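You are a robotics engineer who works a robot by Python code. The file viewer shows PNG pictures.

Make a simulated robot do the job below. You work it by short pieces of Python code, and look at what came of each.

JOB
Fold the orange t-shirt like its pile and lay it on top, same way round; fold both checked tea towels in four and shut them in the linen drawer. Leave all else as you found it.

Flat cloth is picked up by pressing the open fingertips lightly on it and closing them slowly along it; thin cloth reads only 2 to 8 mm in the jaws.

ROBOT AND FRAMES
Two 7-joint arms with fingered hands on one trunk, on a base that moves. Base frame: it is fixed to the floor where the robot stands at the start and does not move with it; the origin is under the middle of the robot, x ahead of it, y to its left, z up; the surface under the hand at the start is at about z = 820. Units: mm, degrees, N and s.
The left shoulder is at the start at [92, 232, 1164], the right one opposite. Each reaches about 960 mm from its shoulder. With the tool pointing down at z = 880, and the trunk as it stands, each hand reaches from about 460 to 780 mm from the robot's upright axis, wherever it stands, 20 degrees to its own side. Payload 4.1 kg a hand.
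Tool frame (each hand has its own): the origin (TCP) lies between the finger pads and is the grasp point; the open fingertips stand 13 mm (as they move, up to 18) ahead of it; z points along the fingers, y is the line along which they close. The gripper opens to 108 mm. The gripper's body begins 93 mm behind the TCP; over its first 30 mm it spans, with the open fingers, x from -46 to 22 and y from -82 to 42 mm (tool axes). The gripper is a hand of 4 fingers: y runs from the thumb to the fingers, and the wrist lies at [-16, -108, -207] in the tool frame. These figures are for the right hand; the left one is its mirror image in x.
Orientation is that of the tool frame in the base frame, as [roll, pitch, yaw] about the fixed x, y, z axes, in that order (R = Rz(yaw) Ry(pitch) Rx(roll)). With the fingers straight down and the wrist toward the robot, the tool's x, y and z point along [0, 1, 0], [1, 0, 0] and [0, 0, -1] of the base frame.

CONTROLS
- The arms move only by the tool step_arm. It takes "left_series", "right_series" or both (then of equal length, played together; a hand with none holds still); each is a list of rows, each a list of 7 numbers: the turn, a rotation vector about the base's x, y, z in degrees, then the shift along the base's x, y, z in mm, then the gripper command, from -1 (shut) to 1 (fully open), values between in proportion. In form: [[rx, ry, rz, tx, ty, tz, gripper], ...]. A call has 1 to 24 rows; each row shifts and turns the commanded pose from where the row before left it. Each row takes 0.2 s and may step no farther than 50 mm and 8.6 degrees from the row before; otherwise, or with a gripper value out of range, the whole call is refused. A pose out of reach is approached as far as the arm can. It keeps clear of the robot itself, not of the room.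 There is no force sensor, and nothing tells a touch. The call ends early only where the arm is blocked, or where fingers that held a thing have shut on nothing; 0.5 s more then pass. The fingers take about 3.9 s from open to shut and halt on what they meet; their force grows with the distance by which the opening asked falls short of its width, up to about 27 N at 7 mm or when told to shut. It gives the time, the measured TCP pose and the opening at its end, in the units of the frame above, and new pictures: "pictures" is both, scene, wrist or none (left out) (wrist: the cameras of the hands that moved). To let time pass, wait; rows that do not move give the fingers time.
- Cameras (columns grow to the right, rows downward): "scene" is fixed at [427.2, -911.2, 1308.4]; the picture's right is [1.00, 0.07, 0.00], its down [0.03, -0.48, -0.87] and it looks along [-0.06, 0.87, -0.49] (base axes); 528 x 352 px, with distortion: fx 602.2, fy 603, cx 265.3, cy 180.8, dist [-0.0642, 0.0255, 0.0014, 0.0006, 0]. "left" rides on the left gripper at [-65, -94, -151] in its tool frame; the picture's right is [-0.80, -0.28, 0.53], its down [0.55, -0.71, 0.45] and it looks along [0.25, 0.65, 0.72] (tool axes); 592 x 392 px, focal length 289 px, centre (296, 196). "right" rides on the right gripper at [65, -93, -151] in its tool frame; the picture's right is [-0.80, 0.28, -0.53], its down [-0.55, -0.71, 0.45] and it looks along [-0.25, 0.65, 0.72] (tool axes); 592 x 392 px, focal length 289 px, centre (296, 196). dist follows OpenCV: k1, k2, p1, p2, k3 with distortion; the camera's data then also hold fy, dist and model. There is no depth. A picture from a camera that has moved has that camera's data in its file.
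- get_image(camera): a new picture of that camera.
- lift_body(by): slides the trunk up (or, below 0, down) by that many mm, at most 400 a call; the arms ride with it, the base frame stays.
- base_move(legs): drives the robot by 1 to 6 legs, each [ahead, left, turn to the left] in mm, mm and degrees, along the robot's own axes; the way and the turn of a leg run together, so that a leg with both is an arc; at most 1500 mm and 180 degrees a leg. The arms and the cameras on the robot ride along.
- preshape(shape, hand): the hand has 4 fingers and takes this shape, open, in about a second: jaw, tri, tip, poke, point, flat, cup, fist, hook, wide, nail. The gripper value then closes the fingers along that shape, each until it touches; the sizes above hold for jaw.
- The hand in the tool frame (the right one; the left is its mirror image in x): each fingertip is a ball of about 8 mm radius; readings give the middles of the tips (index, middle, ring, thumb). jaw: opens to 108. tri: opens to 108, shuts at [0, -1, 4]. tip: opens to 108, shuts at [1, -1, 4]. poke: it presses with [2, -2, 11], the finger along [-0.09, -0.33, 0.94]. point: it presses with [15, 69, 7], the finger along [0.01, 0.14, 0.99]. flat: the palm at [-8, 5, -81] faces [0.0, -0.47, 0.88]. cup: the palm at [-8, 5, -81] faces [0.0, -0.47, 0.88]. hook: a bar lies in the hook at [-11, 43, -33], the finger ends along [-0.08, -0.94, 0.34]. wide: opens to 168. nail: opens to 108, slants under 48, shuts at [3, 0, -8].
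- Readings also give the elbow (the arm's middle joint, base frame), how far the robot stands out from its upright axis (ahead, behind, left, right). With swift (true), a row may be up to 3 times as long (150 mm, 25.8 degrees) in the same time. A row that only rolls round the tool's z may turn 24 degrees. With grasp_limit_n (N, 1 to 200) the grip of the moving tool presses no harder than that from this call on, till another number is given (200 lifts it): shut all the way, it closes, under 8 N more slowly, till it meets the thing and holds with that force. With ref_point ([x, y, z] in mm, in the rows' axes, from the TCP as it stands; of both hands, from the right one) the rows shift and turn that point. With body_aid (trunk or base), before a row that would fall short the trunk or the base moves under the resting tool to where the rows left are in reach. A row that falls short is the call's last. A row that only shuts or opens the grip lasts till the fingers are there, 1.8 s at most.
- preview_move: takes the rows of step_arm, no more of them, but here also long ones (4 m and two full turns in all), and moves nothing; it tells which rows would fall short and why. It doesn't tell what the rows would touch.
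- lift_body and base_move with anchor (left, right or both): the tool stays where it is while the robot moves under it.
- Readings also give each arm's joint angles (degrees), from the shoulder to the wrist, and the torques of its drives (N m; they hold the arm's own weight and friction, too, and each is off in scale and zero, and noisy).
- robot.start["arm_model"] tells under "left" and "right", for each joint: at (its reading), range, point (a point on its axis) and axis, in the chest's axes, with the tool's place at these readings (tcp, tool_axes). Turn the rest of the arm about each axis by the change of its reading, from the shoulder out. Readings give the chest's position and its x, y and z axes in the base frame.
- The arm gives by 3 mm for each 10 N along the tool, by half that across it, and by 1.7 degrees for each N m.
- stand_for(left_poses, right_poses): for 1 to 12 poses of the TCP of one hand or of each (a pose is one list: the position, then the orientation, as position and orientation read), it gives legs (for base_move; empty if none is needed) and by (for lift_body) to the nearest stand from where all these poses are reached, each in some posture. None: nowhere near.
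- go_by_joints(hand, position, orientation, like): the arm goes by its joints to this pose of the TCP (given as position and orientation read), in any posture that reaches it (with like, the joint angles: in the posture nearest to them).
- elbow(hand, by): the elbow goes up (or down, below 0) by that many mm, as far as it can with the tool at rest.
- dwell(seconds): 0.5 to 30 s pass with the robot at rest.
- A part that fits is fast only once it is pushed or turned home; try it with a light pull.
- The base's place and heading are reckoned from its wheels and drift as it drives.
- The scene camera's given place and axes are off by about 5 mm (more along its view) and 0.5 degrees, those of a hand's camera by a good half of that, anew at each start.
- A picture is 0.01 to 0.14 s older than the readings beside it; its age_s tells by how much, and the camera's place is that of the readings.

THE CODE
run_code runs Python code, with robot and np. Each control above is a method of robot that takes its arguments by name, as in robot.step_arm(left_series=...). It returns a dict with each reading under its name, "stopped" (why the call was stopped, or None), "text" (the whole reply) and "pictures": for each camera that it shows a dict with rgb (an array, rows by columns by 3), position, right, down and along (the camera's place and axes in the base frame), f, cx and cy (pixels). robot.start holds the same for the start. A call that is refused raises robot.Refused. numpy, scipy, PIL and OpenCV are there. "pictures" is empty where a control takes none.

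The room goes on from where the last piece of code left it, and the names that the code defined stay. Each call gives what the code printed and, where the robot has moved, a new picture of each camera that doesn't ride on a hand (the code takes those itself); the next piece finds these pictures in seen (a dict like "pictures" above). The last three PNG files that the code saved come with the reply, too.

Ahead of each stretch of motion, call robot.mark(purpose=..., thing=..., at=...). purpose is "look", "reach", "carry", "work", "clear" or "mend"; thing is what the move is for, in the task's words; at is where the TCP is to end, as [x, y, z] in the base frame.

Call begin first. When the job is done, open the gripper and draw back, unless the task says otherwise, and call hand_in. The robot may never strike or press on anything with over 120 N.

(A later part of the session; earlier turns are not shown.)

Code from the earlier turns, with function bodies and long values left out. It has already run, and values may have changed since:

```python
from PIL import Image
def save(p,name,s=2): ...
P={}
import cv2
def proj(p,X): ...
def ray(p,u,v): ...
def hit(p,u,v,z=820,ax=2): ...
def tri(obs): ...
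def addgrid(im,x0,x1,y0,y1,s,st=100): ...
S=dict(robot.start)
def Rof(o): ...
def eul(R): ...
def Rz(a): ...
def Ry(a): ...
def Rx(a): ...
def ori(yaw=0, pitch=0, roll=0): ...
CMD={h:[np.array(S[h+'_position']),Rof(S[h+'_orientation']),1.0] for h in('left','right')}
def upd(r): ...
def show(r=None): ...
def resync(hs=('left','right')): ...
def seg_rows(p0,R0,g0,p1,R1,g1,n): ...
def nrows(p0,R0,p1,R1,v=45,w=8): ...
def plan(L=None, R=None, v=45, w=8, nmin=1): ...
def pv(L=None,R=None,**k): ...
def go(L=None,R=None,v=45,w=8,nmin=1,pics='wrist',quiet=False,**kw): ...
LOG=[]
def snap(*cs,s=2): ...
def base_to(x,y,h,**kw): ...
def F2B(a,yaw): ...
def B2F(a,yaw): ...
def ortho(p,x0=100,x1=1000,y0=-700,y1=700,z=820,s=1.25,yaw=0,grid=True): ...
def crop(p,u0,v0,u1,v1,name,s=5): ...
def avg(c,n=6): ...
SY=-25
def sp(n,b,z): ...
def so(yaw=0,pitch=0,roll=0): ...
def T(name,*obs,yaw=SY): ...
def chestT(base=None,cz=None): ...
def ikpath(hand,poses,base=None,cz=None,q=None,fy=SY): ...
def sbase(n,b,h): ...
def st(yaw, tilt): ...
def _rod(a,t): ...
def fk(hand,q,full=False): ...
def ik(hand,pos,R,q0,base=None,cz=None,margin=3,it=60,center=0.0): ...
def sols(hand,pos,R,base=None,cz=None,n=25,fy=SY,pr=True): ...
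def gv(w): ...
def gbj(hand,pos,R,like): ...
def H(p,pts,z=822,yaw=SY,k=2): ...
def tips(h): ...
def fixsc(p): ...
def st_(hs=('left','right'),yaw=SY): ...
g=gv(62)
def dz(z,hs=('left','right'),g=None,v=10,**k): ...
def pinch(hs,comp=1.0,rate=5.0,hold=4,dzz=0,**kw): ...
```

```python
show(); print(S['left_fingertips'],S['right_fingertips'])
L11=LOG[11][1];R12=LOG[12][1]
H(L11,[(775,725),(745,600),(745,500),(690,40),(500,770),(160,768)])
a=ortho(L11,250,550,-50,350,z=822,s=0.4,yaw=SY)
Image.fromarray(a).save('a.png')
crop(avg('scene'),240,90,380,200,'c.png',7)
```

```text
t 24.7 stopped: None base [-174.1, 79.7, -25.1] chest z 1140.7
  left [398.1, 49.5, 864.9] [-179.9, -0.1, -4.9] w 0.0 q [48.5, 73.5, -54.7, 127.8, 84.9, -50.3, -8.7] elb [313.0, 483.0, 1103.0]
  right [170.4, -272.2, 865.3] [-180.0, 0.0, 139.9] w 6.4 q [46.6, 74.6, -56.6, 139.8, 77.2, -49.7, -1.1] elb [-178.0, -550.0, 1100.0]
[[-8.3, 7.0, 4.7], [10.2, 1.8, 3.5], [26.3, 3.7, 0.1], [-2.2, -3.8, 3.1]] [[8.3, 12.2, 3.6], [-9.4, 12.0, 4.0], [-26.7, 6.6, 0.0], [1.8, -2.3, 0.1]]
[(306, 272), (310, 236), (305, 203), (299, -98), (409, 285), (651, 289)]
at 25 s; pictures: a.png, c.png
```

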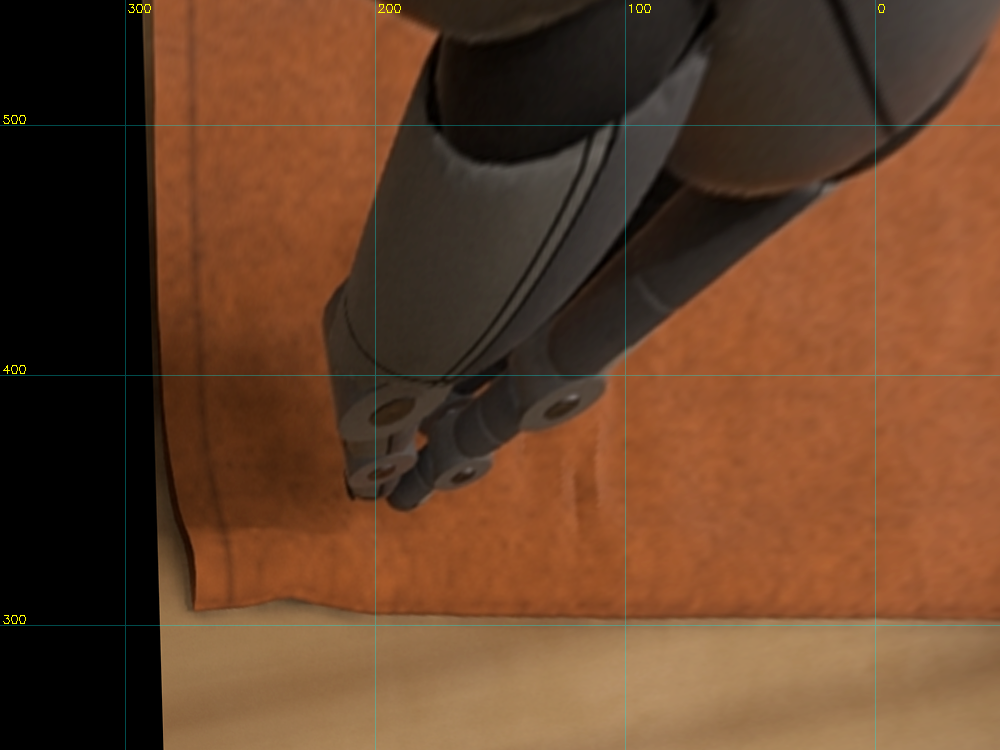

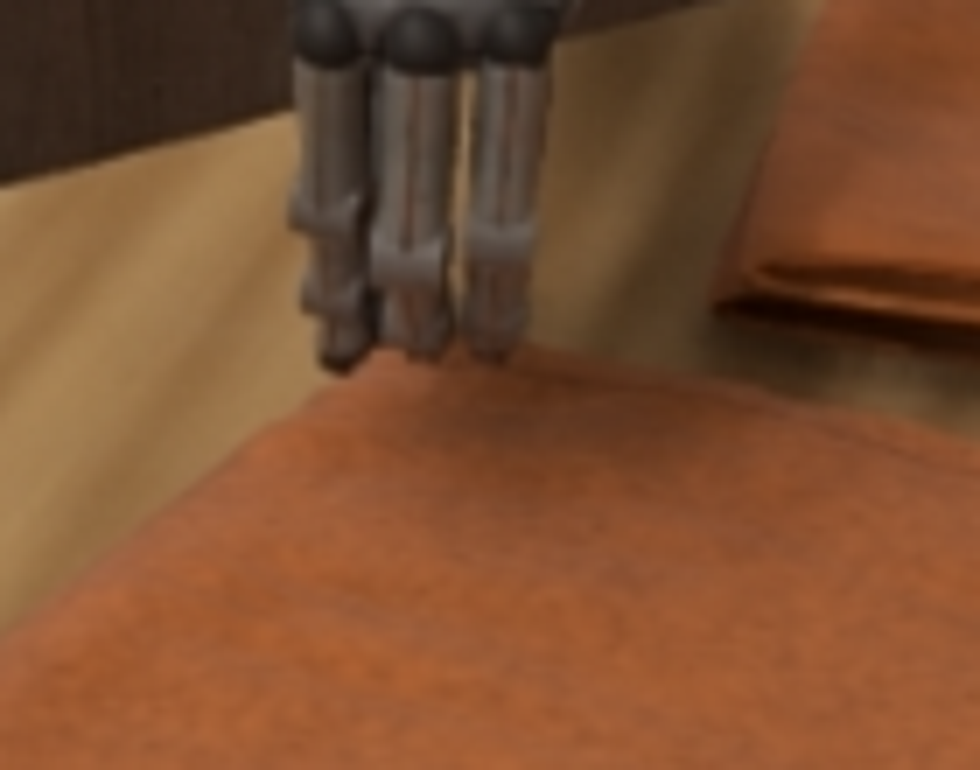

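```python
robot.mark(purpose='mend',thing='orange t-shirt',at=list(sp(340,212,834)))
g=gv(80)
r=go(L=[(sp(341,212,850),None,g),(sp(341,212,833),None,g)],v=[20,6],nmin=[11,1],pics='none',quiet=True)
st_(['left']); print(S['left_fingertips'])
def part(h,w1,comp=0.0,rate=4.0,hold=0,dzz=0,**kw):
    w0=(CMD[h][2]+1)*54; n=int(np.ceil(abs(w0-w1)/rate))
    y=CMD[h][1].apply([0,1,0]); y[2]=0; y/=np.linalg.norm(y); d=y*comp*(w0-w1)/2+[0,0,dzz]
    rows=[[0,0,0,*map(float,d/n),gv(w0+(w1-w0)*(i+1)/n)] for i in range(n)]+[[0,0,0,0,0,0,gv(w1)]]*hold
    CMD[h][0]=CMD[h][0]+d; CMD[h][2]=gv(w1)
    return upd(robot.step_arm(**{h+'_series':rows},**kw))
snap('left'); A=P['left']['rgb']
part('left',40,comp=0.5); st_(['left']); print(S['left_fingertips'])
snap('left'); B=P['left']['rgb']
Image.fromarray(np.hstack([A[150:,200:450],B[150:,200:450]])).resize((1500,726),Image.BICUBIC).save('left.png')
```

```text
left t 28.6 pos [341.  211.9 834. ] cmd z 833.0 w 78.1 tipz [822.1 822.6 826.8 822.4] tq [15.04, 13.3, 11.22, 1.89, -0.36, 0.46, -0.1]
[[-9.1, 48.4, 4.0], [10.3, 46.8, 3.6], [27.2, 47.6, -0.5], [4.4, -47.5, 3.4]]
LOG 13 left
left t 31.1 pos [344.5 202.5 833.1] cmd z 833.0 w 24.6 tipz [822.1 822.5 825.2 825.1] tq [16.64, 11.97, 11.22, 2.52, -0.55, 0.47, -0.08]
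[[-7.9, 15.2, 3.0], [9.5, 18.9, 2.6], [26.4, 17.9, -0.1], [-1.4, -8.6, 0.0]]
LOG 14 left
at 31 s; pictures: scene, left.png
```

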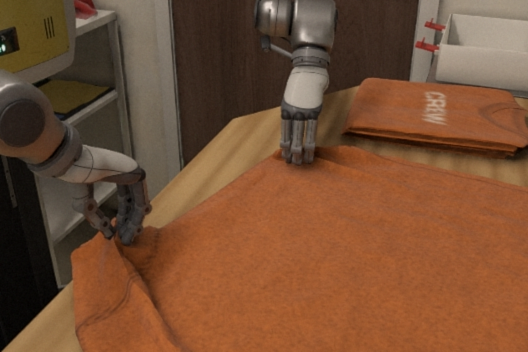

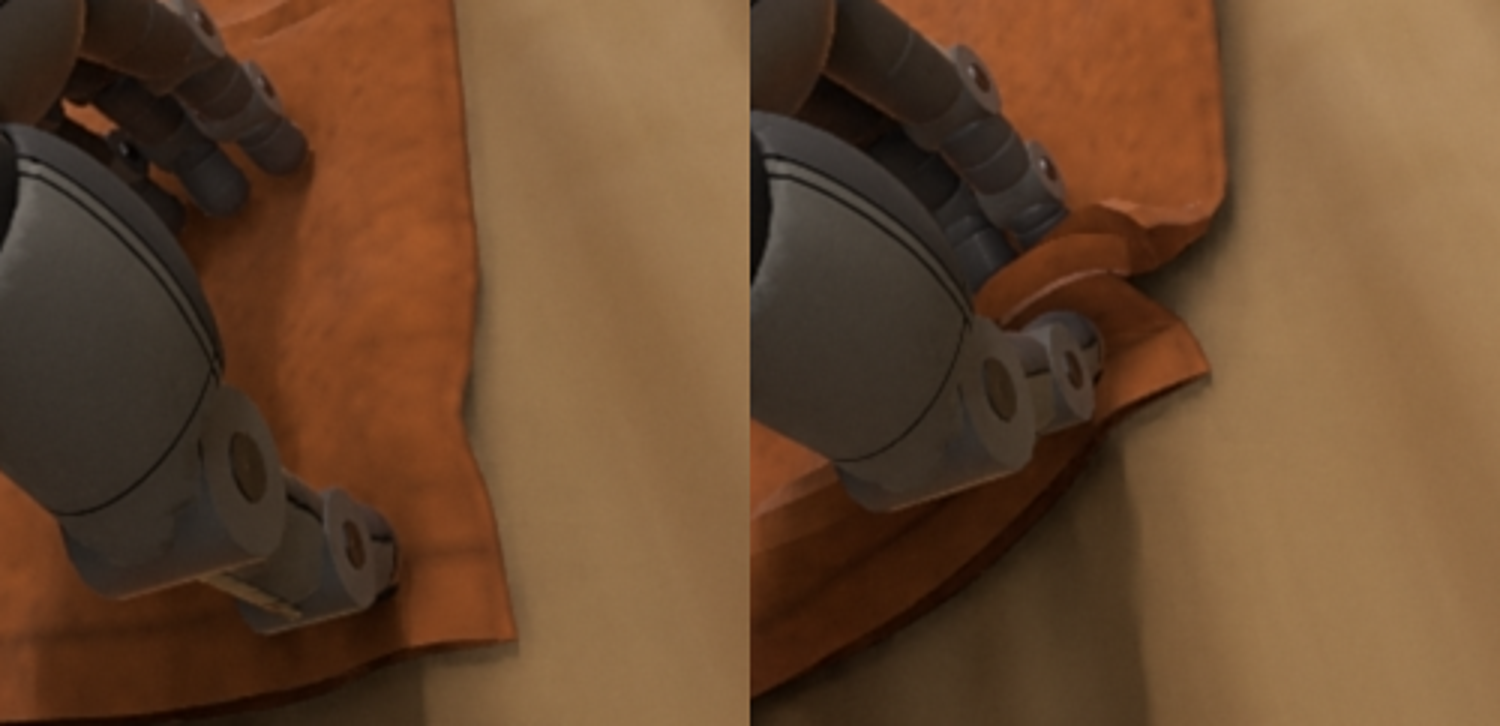

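```python
part('left',0,comp=0,rate=6,hold=1); st_(['left']); print(S['left_fingertips'])
robot.mark(purpose='work',thing='orange t-shirt',at=list(sp(484,205,850)))
r=go(L=[(sp(355,203,862),None,None)],R=[(sp(300,-175,890),None,None)],v=15,pics='none',quiet=True); st_()
snap('left','right')
```

```text
left t 34.5 pos [344.9 202.2 833.8] cmd z 833.0 w 12.1 tipz [821.8 821.5 824.8 825.8] tq [15.03, 13.12, 10.46, 2.46, -0.49, 0.35, -0.05]
[[-9.7, 13.6, 4.0], [9.6, 14.3, 4.3], [27.1, 11.7, 1.0], [-2.0, -3.5, 0.0]]
left t 35.5 pos [355.6 203.1 861.8] cmd z 862.0 w 9.5 tipz [849.8 849.6 853.5 853.7] tq [17.41, 12.4, 12.88, 1.95, -0.63, 0.76, -0.07]
right t 35.5 pos [ 300.2 -175.3  890. ] cmd z 890.0 w 4.4 tipz [877.7 878.  882.2 880.7] tq [21.89, 9.31, 6.81, 1.28, -0.86, 0.41, 0.14]
LOG 15 left
LOG 16 right
at 36 s; pictures: scene, left.png, right.png
```

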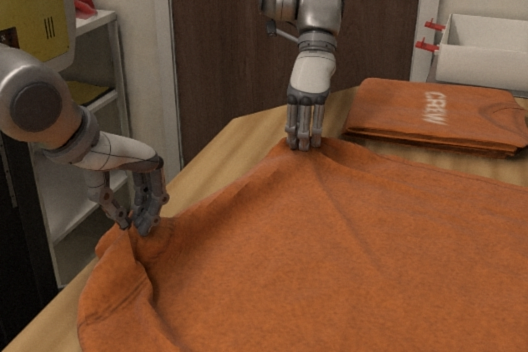

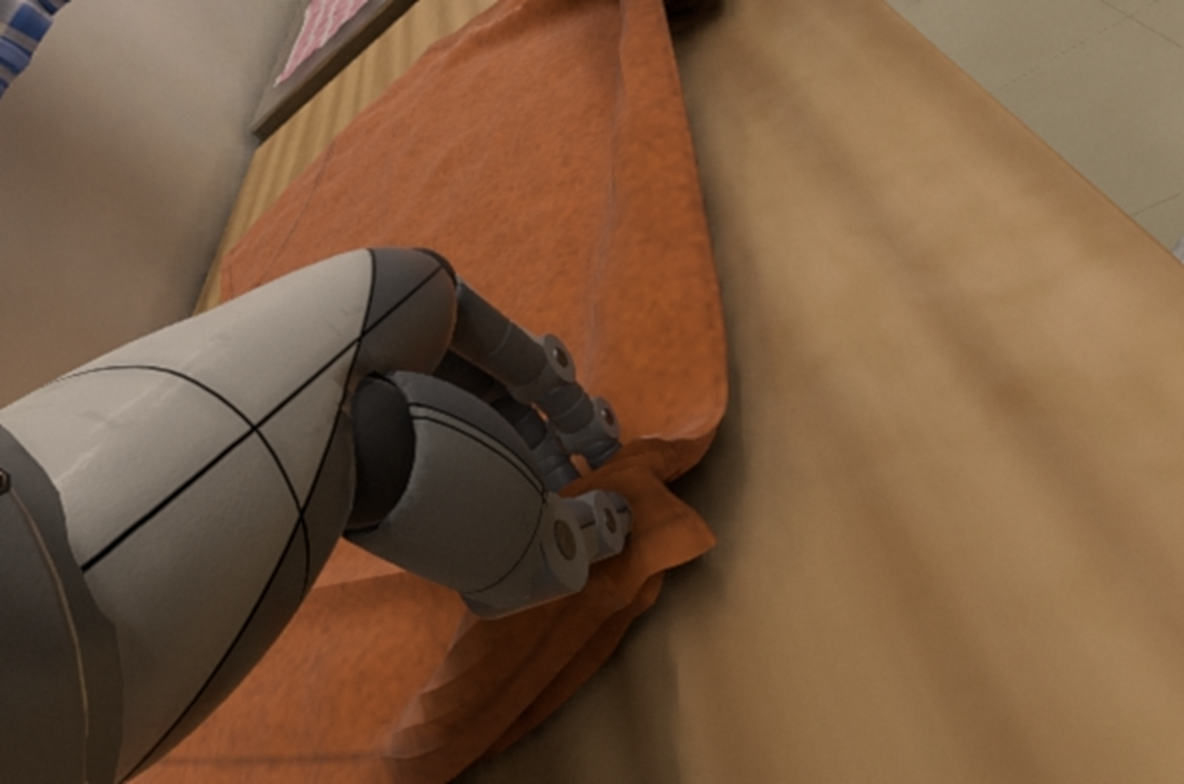

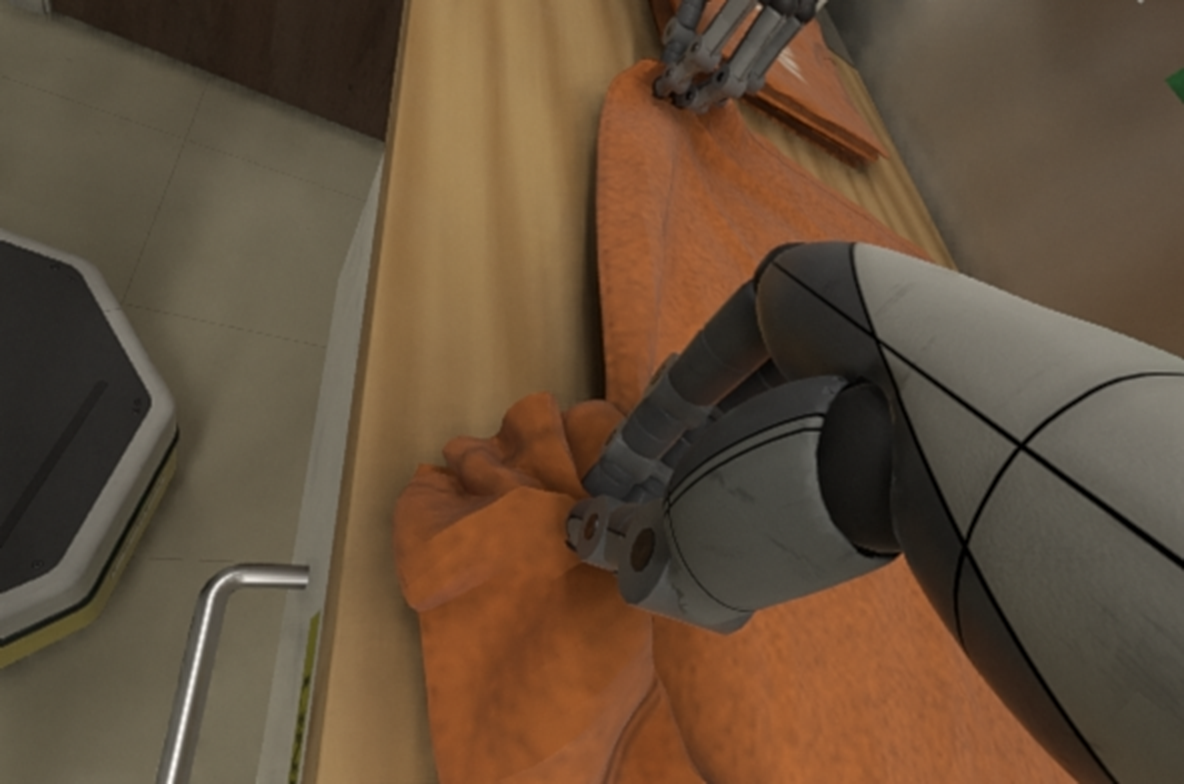

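```python
Lw=[(sp(385,203,893),st(-72,-5),None),(sp(415,203,905),st(-75,-12),None),(sp(452,203,893),st(-75,-24),None),(sp(478,203,865),st(-75,-35),None)]
Rw=[(sp(355,-177,945),st(75,-4),None),(sp(418,-178,968),st(75,-10),None),(sp(490,-178,935),st(75,-18),None),(sp(540,-178,880),st(75,-24),None)]
pv(L=Lw,R=Rw)
```

```text
every row is in reach
left fingertips at the last pose, as now bent (base frame): [[506.0, -29.0, 865.0], [522.0, -32.0, 853.0], [540.0, -28.0, 848.0], [518.0, -15.0, 866.0]]
right fingertips at the last pose, as now bent (base frame): [[419.0, -377.0, 875.0], [426.0, -387.0, 871.0], [436.0, -402.0, 869.0], [411.0, -390.0, 880.0]]
at 36 s; pictures: scene
```

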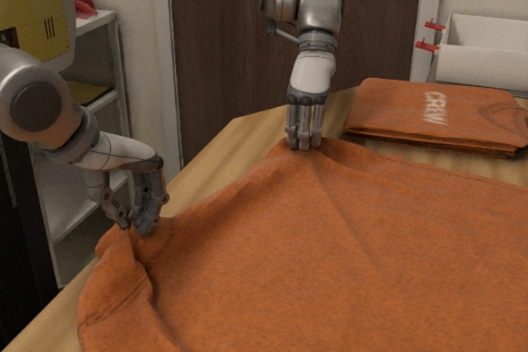

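```python
r=go(L=Lw,R=Rw,v=25,pics='none'); snap('left','right','scene')
```

```text
t 40.4 stopped: None base [-174.0, 79.7, -25.1] chest z 1140.2
  left [519.6, -17.3, 865.4] [-169.6, 33.5, -6.7] w 7.7 q [70.7, 39.4, -57.0, 53.5, 117.6, -93.6, -36.7] elb [385.0, 241.0, 1091.0]
  right [413.2, -389.3, 881.1] [-173.3, -23.0, 138.6] w 4.6 q [75.7, 33.0, -54.6, 42.7, 110.5, -90.1, -44.6] elb [101.0, -413.0, 1108.0]
LOG 17 left
LOG 18 right
LOG 19 scene
at 41 s; pictures: scene, left.png, right.png, scene.png
```

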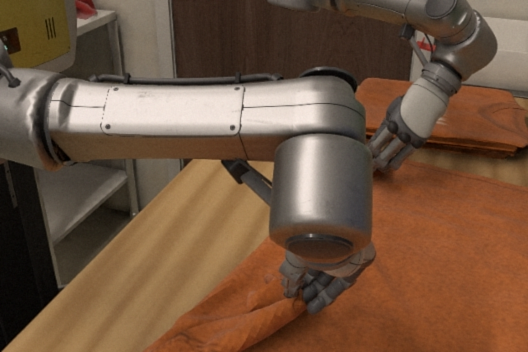

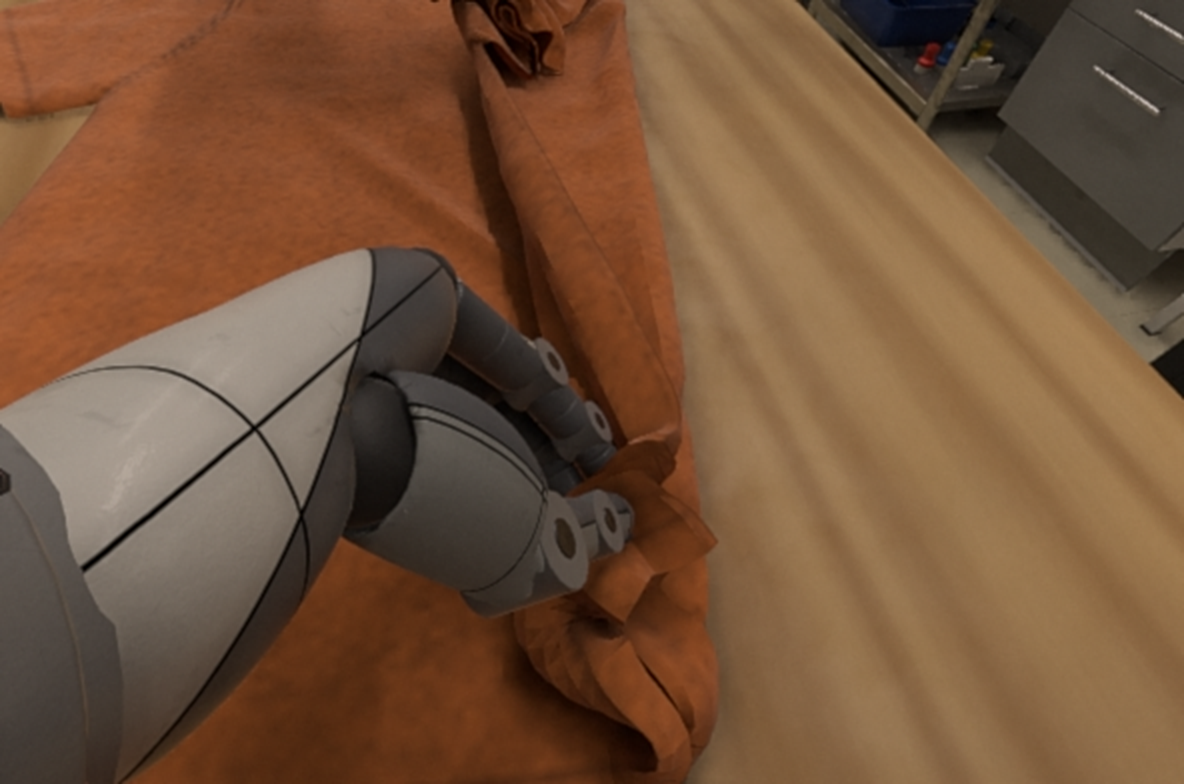

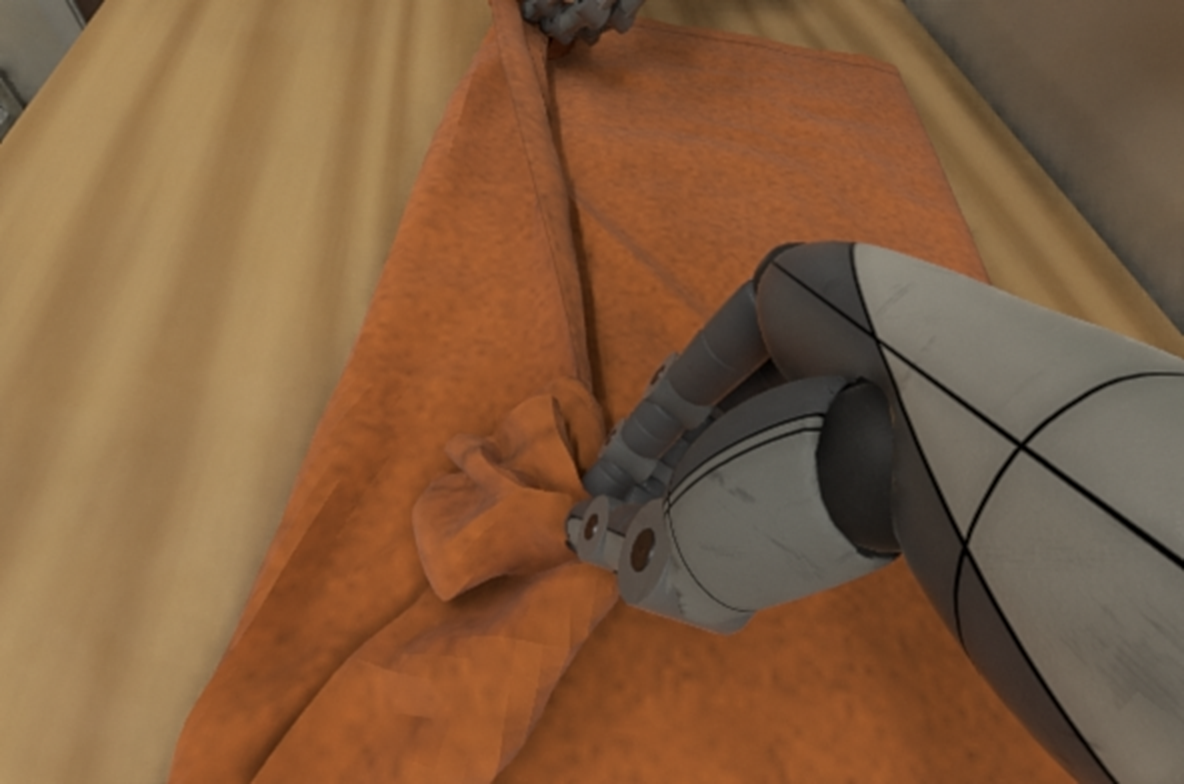

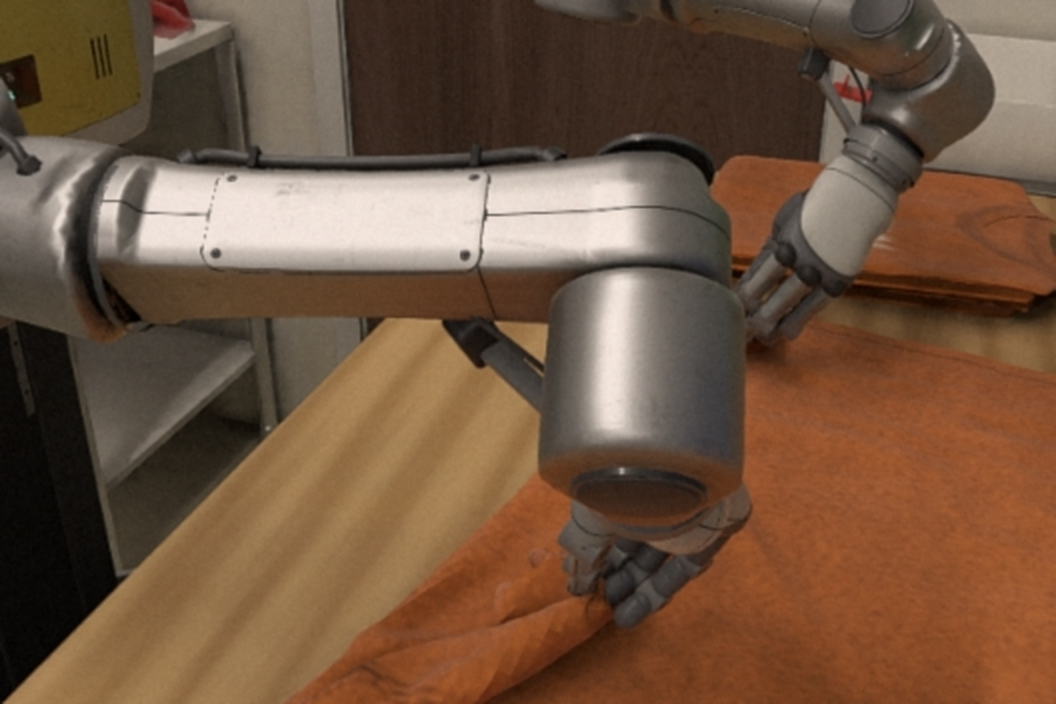

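```python
L17=LOG[17][1];R18=LOG[18][1]
H(L17,[(690,780),(718,680),(705,540),(684,380),(660,200),(625,20)],z=826)
H(R18,[(490,40),(440,130),(380,290),(310,440),(240,620),(185,720),(897,66),(988,280)],z=826)
H(fixsc(LOG[19][1]),[(530,480),(450,555),(360,635),(290,700)],z=826)
a=ortho(L17,300,850,-400,400,z=826,s=0.8,yaw=SY);b=ortho(R18,300,850,-400,400,z=826,s=0.8,yaw=SY)
Image.fromarray(np.vstack([a,b])).save('a.png')
```

```text
[(453, 278), (439, 250), (435, 202), (431, 126), (425, -3), (424, -229)]
[(444, 217), (432, 92), (432, -51), (427, -139), (427, -211), (422, -242), (797, 305), (792, 33)]
[(427, -46), (423, -143), (418, -231), (416, -293)]
at 41 s; pictures: a.png
```

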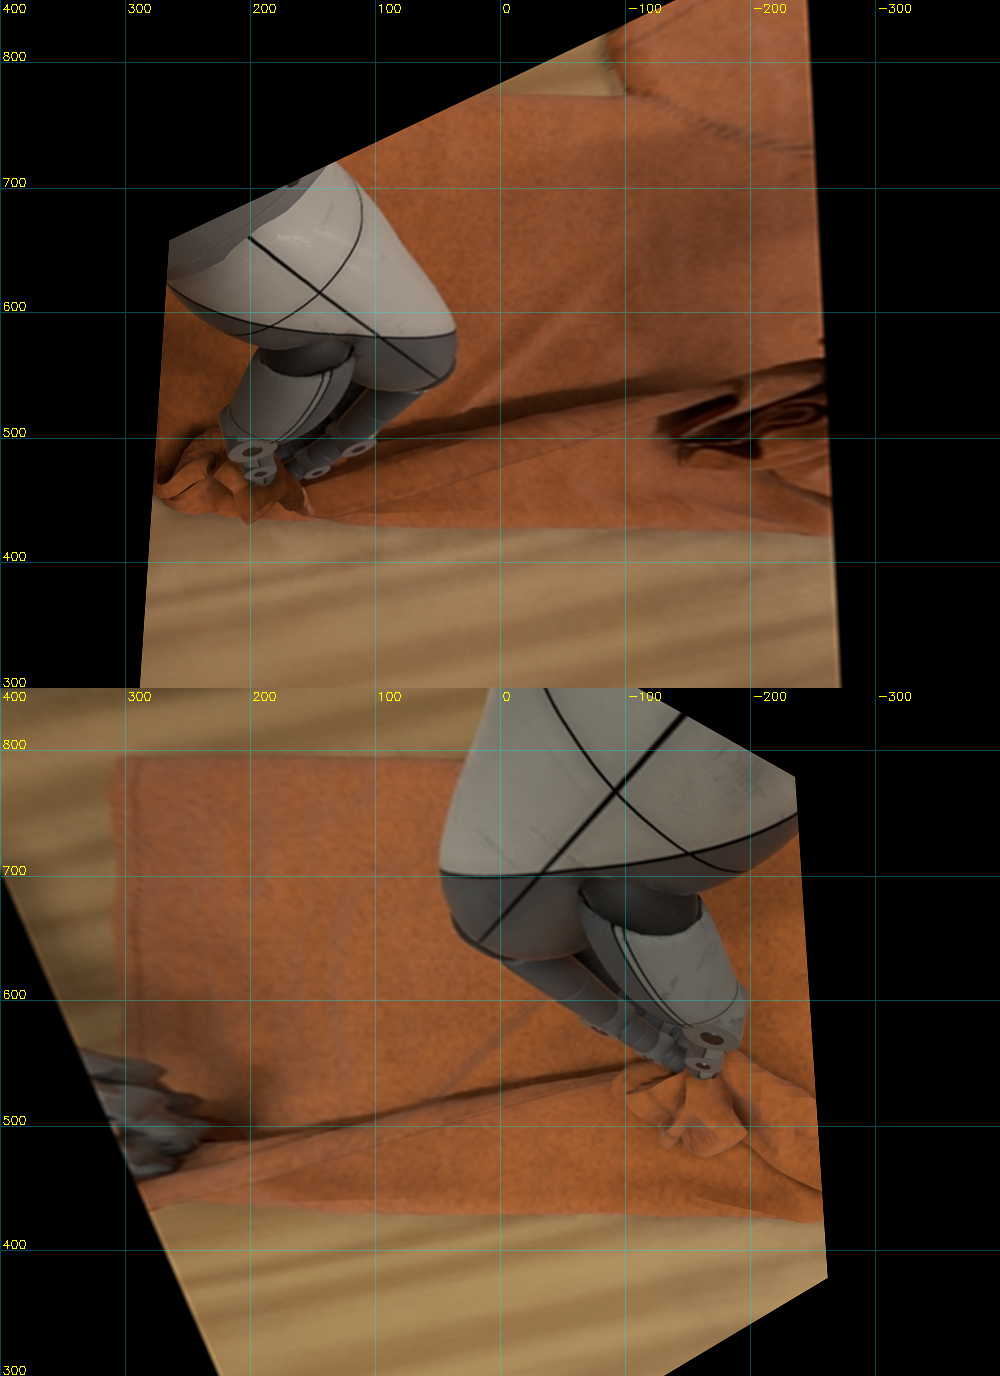

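```python
r=go(L=[(sp(474,212,851),None,None)],R=[(sp(548,-176,851),None,None)],v=12,pics='none',quiet=True); st_()
robot.mark(purpose='clear',thing='orange t-shirt',at=list(sp(500,260,960)))
g=gv(80)
r=go(L=[(sp(474,245,852),None,g)],R=[(sp(548,-208,852),None,g)],nmin=13,pics='none',quiet=True); st_()
r=go(L=[(sp(500,255,890),None,g),(sp(510,260,980),st(-70,0),g)],R=[(sp(570,-215,890),None,g),(sp(570,-230,1000),st(75,0),g)],v=30,pics='none',quiet=True); st_()
snap('left','right','scene')
```

```text
left t 42.3 pos [474.2 212.7 851.5] cmd z 851.0 w 7.7 tipz [842.5 832.6 827.4 844.6] tq [27.4, 11.54, 9.56, 2.01, -0.05, -0.09, -0.21]
right t 42.3 pos [ 548.6 -176.   851.8] cmd z 851.0 w 4.4 tipz [839.6 835.4 833.  843.4] tq [39.76, 7.69, 1.07, 4.88, -0.37, -0.16, 0.09]
left t 44.7 pos [475.2 232.6 853.1] cmd z 852.0 w 79.4 tipz [839.9 829.4 822.6 847.2] tq [27.09, 10.73, 8.58, 1.88, -0.16, 0.13, -0.14]
right t 44.7 pos [ 548.3 -193.1  852.2] cmd z 852.0 w 79.0 tipz [838.8 831.2 829.3 844.9] tq [39.36, 7.95, 1.76, 4.86, 0.03, -0.22, 0.07]
left t 45.9 pos [488.4 238.  870.4] cmd z 980.0 w 79.2 tipz [856.9 846.4 839.6 864.7] tq [29.15, 10.79, 8.63, 2.19, 0.28, 0.19, -0.09]
right t 45.9 pos [ 549.  -194.   854.8] cmd z 1000.0 w 79.0 tipz [841.4 833.8 831.9 847.5] tq [39.5, 7.35, 1.78, 4.47, 0.05, -0.18, 0.04]
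LOG 20 left
LOG 21 right
LOG 22 scene
at 46 s; pictures: scene, left.png, right.png, scene.png
```

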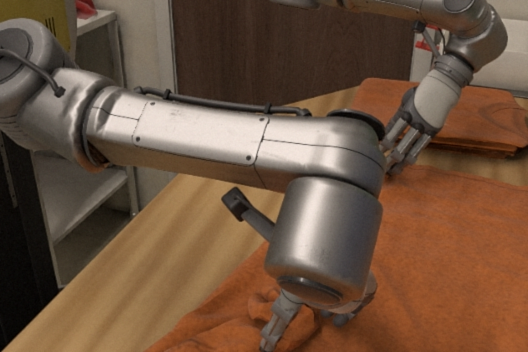

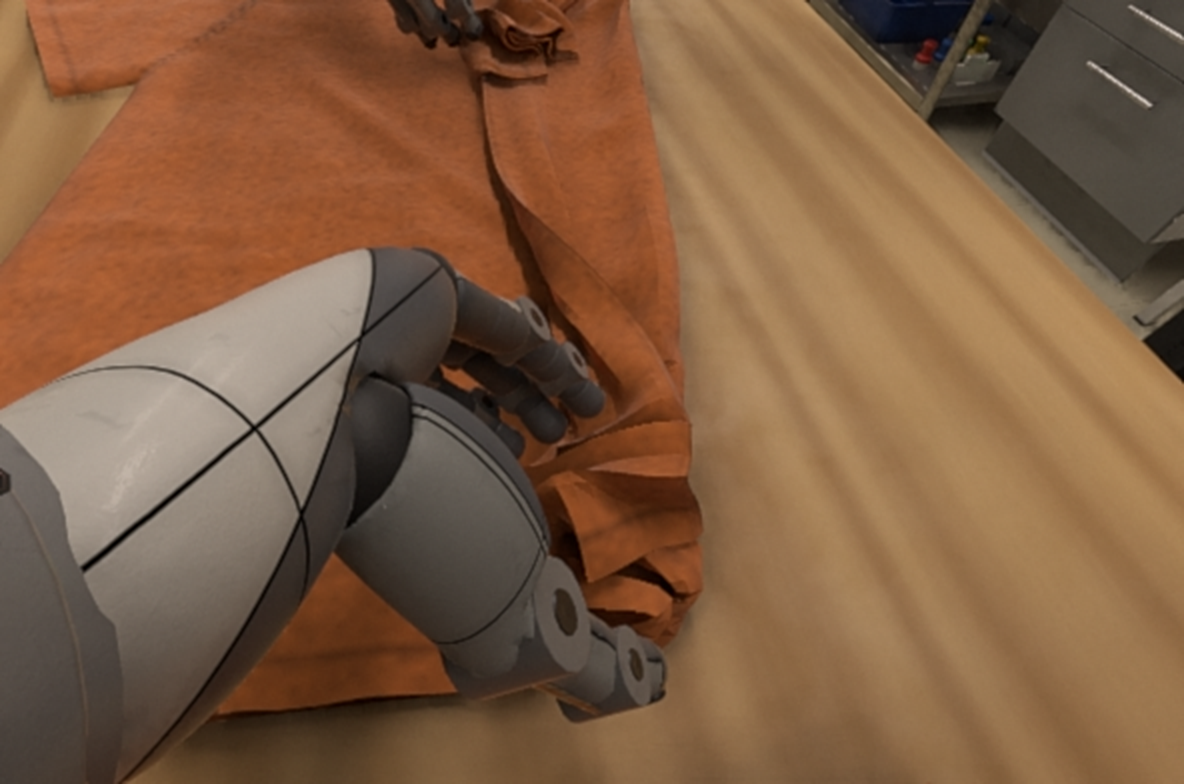

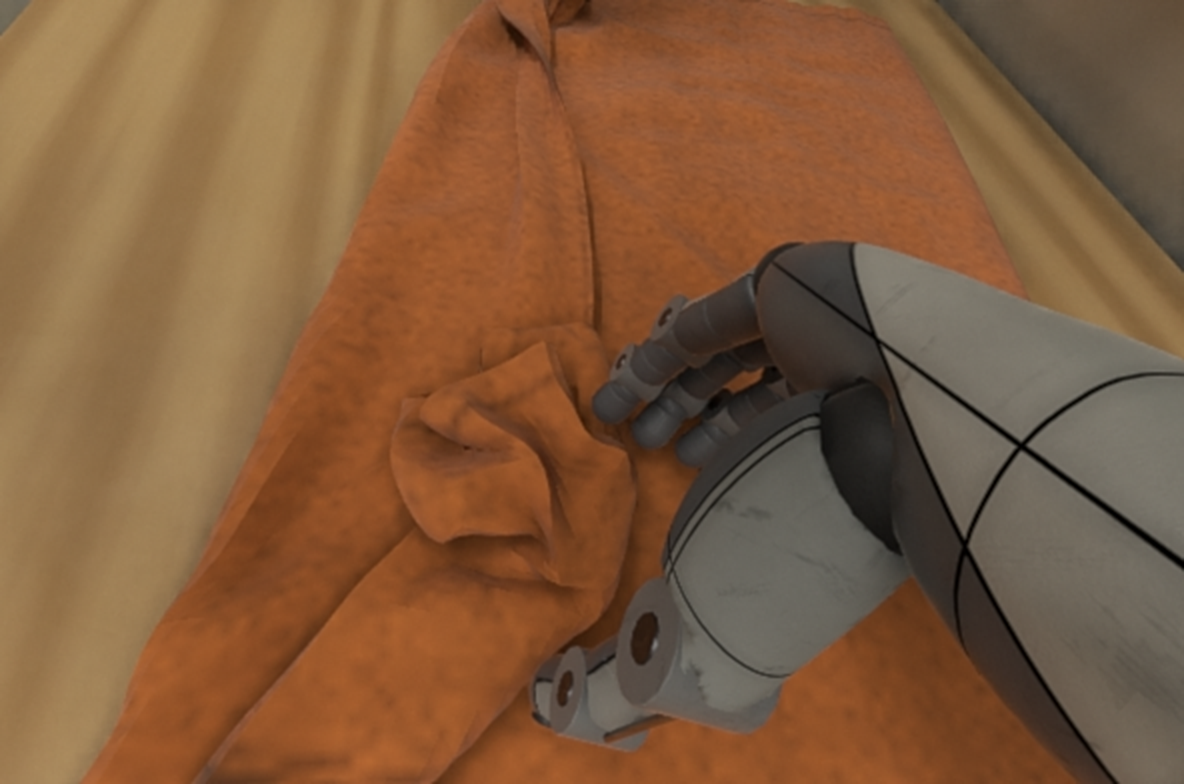

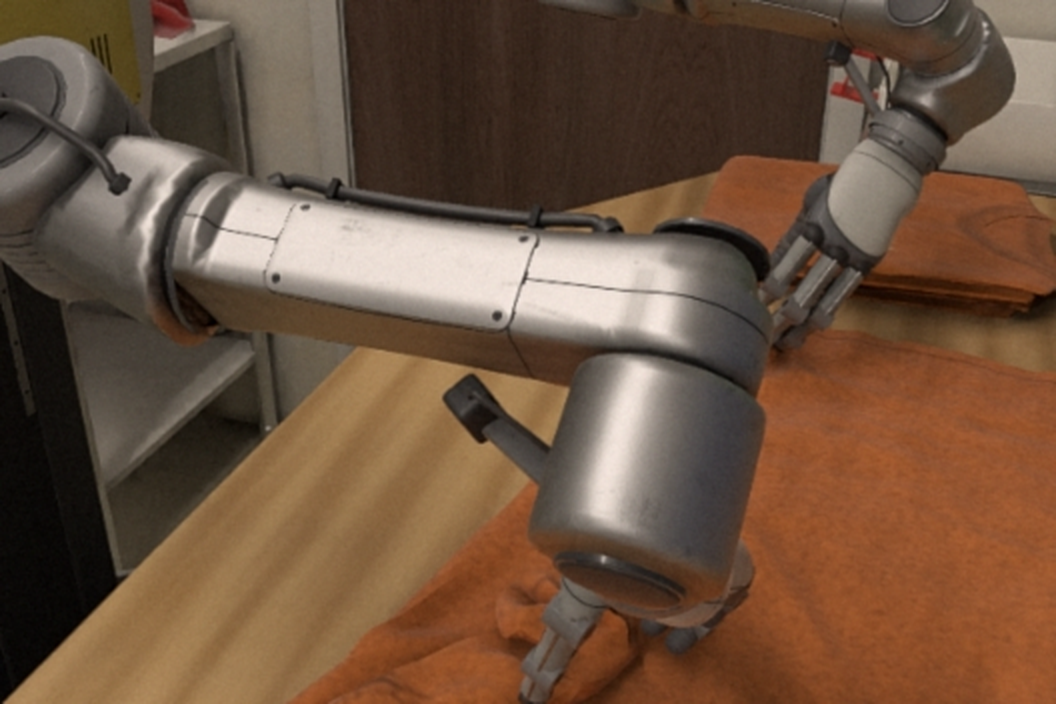

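```python
print(r['text']); print(r.keys())
```

```text
time_s: 45.9
left_position: [543.2, 9.3, 870.4]
left_orientation: [-169.6, 33.5, -6.7]
left_grip_width: 79.2
left_shape: jaw
left_fingertips: [[-8.8, 47.8, 3.8], [9.6, 47.2, 4.4], [28.3, 47.8, 0.0], [5.3, -48.0, 2.4]]
left_joint angles: [72.0, 38.4, -55.9, 45.2, 116.3, -98.2, -42.1]
left_joint torques: [29.15, 10.79, 8.63, 2.19, 0.28, 0.19, -0.09]
left_elbow: [385.0, 232.0, 1097.0]
right_position: [415.6, -407.9, 854.8]
right_orientation: [-173.4, -23.1, 138.5]
right_grip_width: 79.0
right_shape: jaw
right_fingertips: [[9.0, 46.6, 4.4], [-10.3, 48.3, 4.2], [-27.4, 47.2, -0.9], [-4.8, -47.9, 2.7]]
right_joint angles: [77.0, 22.9, -36.8, 20.8, 91.2, -96.7, -56.9]
right_joint torques: [39.5, 7.35, 1.78, 4.47, 0.05, -0.18, 0.04]
right_elbow: [137.0, -362.0, 1104.0]
right hand out of reach, approached as far as the arm can: row 1 (row 1: the arm is stretched; short by 20.0 mm and 0.0 degrees)
left joints allow a turn about the tool's z of: [0.0, -170.0]
right joints allow a turn about the tool's z of: [0.0, 0.0]
trunk travel left (down, up): [-648.0, 292.0]
robot x, y, heading: [-174.1, 79.7, -25.1]
stands out: [860.0, 290.0, 450.0, 360.0]
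chest position: [-168.9, 79.8, 1140.7]
chest axes: [[0.9066, -0.4221, -0.0058], [0.4221, 0.9066, -0.0003], [0.0054, -0.0022, 1.0]]
dict_keys(['stopped', 'text', 'time_s', 'left_position', 'left_orientation', 'left_grip_width', 'left_shape', 'left_fingertips', 'left_joint angles', 'left_joint torques', 'left_elbow', 'right_position', 'right_orientation', 'right_grip_width', 'right_shape', 'right_fingertips', 'right_joint angles', 'right_joint torques', 'right_elbow', 'right hand out of reach, approached as far as the arm can', "left joints allow a turn about the tool's z of", "right joints allow a turn about the tool's z of", 'trunk travel left (down, up)', 'robot x, y, heading', 'stands out', 'chest position', 'chest axes', 'pictures'])
at 46 s; pictures: none, as the robot has not moved
```

```python
def short(r): return [l for l in r['text'].split('\n') if 'out of reach' in l or 'short' in l]
def go(L=None,R=None,v=45,w=8,nmin=1,pics='none',quiet=True,check=True,**kw):
    rows,cur=plan(L,R,v,w,nmin); n=len(next(iter(rows.values())))
    if check:
        rr,_=(rows,0) if n<=24 else plan(L,R,v=1e5,w=170)
        t=robot.preview_move(**{h+'_series':rr[h] for h in rr})['text']
        if 'every row is in reach' not in t: raise RuntimeError('preview: '+t)
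    nch=int(np.ceil(n/24)); sz=int(np.ceil(n/nch))
    for i in range(0,n,sz):
        r=upd(robot.step_arm(**{h+'_series':rows[h][i:i+sz] for h in rows},pictures=pics if i+sz>=n else 'none',**kw))
        if r['stopped'] or short(r):
            resync(list(rows))
            for h in rows: CMD[h][2]=rows[h][min(i+sz,n)-1][6]
            show(); raise RuntimeError('STOPPED %s %s'%(r['stopped'],short(r)))
    for h in cur:
        CMD[h]=cur[h]
        e=np.linalg.norm(CMD[h][0]-S[h+'_position'])
        if e>4: print('NOTE',h,'off by',np.round(np.array(S[h+'_position'])-CMD[h][0],1))
    if not quiet: show()
    return r
def pv(L=None,R=None,v=45,**k):
    rows,cur=plan(L,R,v)
    if len(next(iter(rows.values())))>24: rows,cur=plan(L,R,v=1e5,w=170)
    r=robot.preview_move(**{h+'_series':rows[h] for h in rows}); print(r['text'].split('\nleft fingertips')[0].split('\nright fingertips')[0]); return r
resync()
r=go(L=[(sp(470,250,950),st(-70,0),None)],R=[(sp(520,-230,980),st(75,0),None)],v=30); st_()
snap('left','right','scene')
```

```text
NOTE right off by [-3.7  2.3  0.3]
left t 48.3 pos [468.4 249.9 950.6] cmd z 950.0 w 79.2 tipz [939.  938.3 942.6 940. ] tq [22.8, 11.75, 13.6, 0.95, -0.27, 0.67, -0.06]
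right t 48.3 pos [ 515.7 -229.5  980.3] cmd z 980.0 w 78.8 tipz [967.9 968.1 973.3 969.6] tq [33.18, 7.97, 6.37, 2.7, -0.28, 0.38, 0.07]
LOG 23 left
LOG 24 right
LOG 25 scene
at 48 s; pictures: scene, left.png, right.png, scene.png
```

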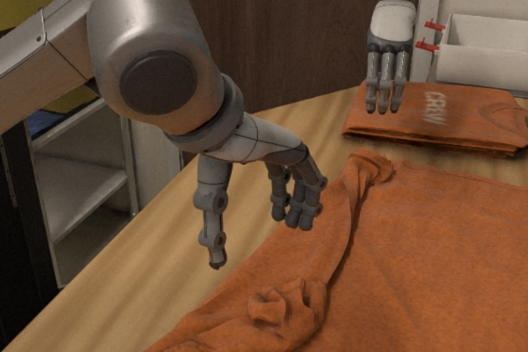

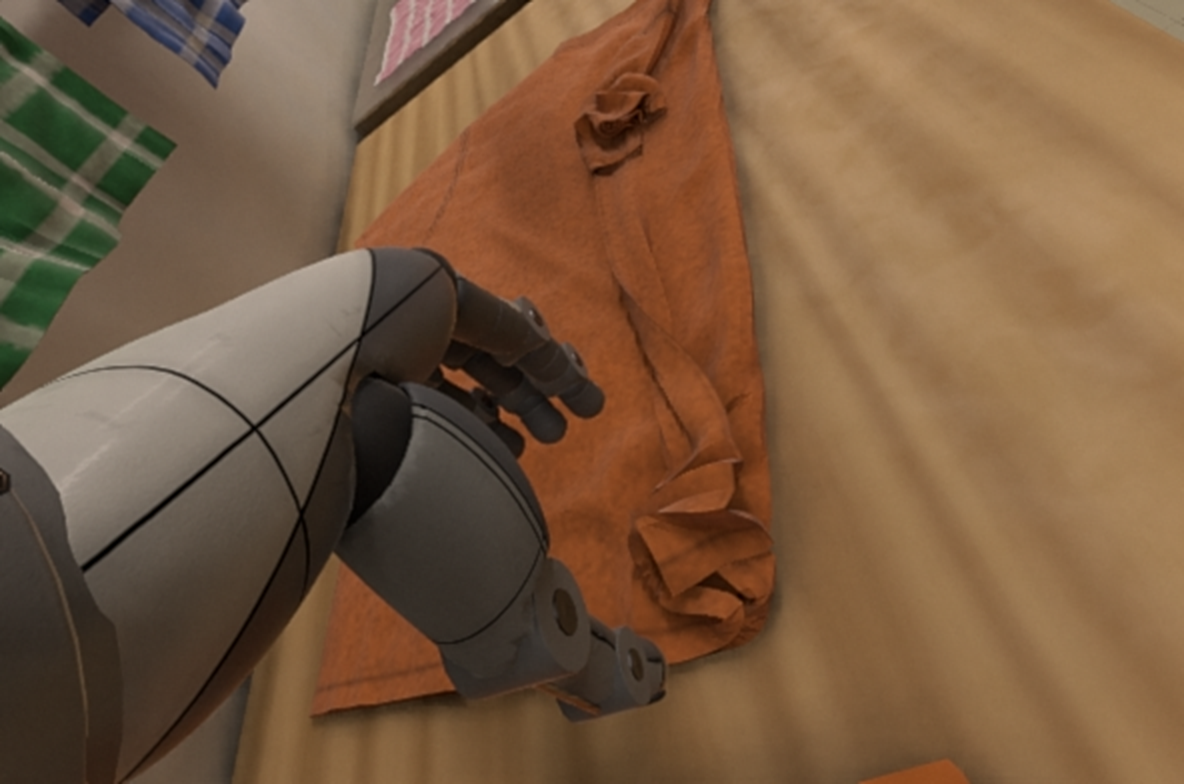

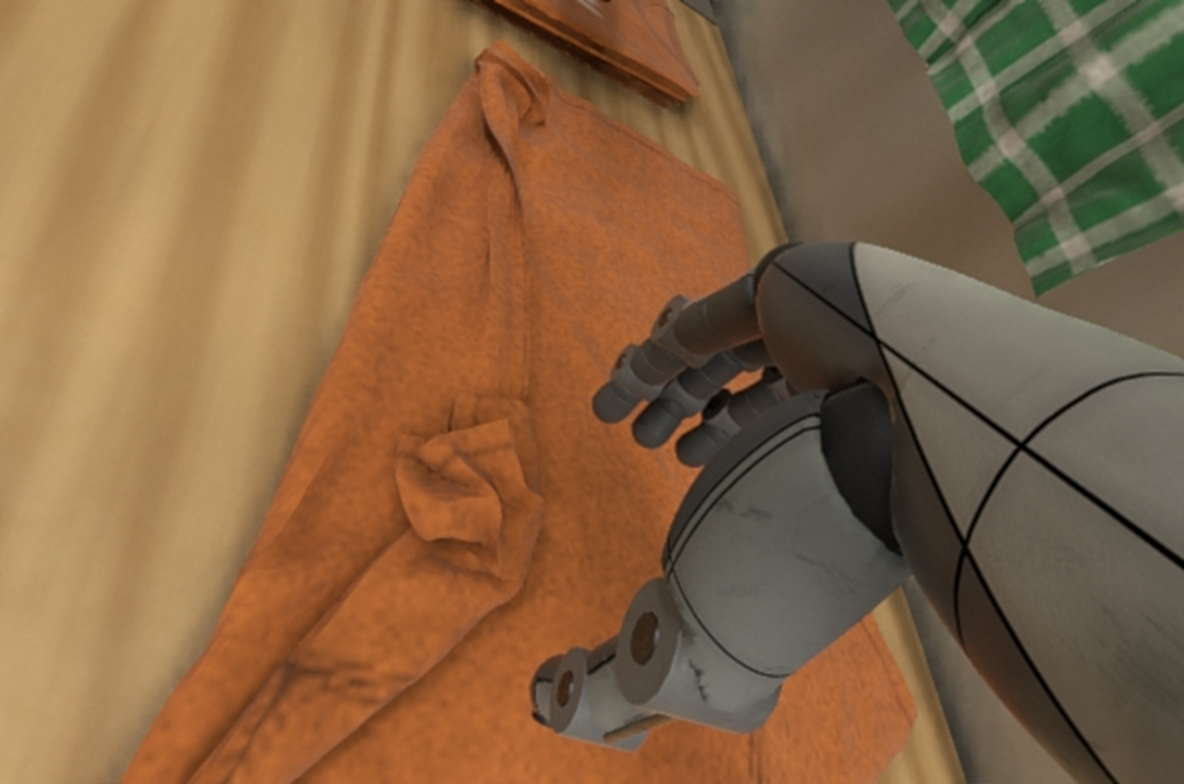

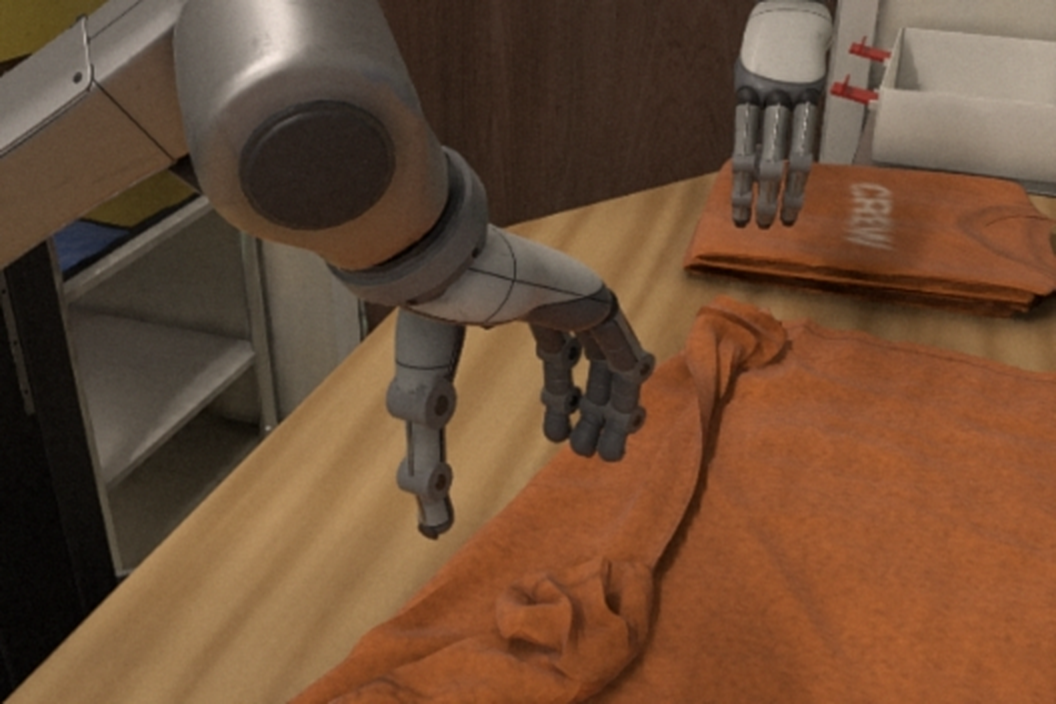

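```python
def zoom(p,u0,v0,u1,v1,s=6,step=10):
    im=Image.fromarray(p['rgb'][v0:v1,u0:u1]).resize(((u1-u0)*s,(v1-v0)*s),Image.BICUBIC); a=np.array(im).astype(float)
    a=np.clip((a-a.min())*255/(np.percentile(a,99.8)-a.min()),0,255).astype(np.uint8); a=np.ascontiguousarray(a)
    for u in range((u0//step+1)*step,u1,step):
        x=int((u-u0+.5)*s); cv2.line(a,(x,0),(x,8),(0,255,255),1); cv2.putText(a,str(u),(x-12,20),0,0.4,(0,255,255),1)
    for v in range((v0//step+1)*step,v1,step):
        y=int((v-v0+.5)*s); cv2.line(a,(0,y),(8,y),(0,255,255),1); cv2.putText(a,str(v),(10,y+4),0,0.4,(0,255,255),1)
    return a
def sheet(ims,name):
    h=max(i.shape[0] for i in ims); Image.fromarray(np.hstack([np.pad(i,((0,h-i.shape[0]),(0,4),(0,0))) for i in ims])).save(name)
L23=avg('left');R24=avg('right');S25=fixsc(avg('scene'));L20=LOG[20][1];R21=LOG[21][1]
sheet([zoom(L23,300,200,400,340,6),zoom(L20,250,195,360,335,6)],'a.png')
sheet([zoom(R24,185,185,285,305,6),zoom(S25,235,265,340,345,6)],'b.png')
sheet([zoom(L23,275,25,345,100,8),zoom(S25,330,135,410,205,8)],'c.png')
```

```text
at 48 s; pictures: a.png, b.png, c.png
```

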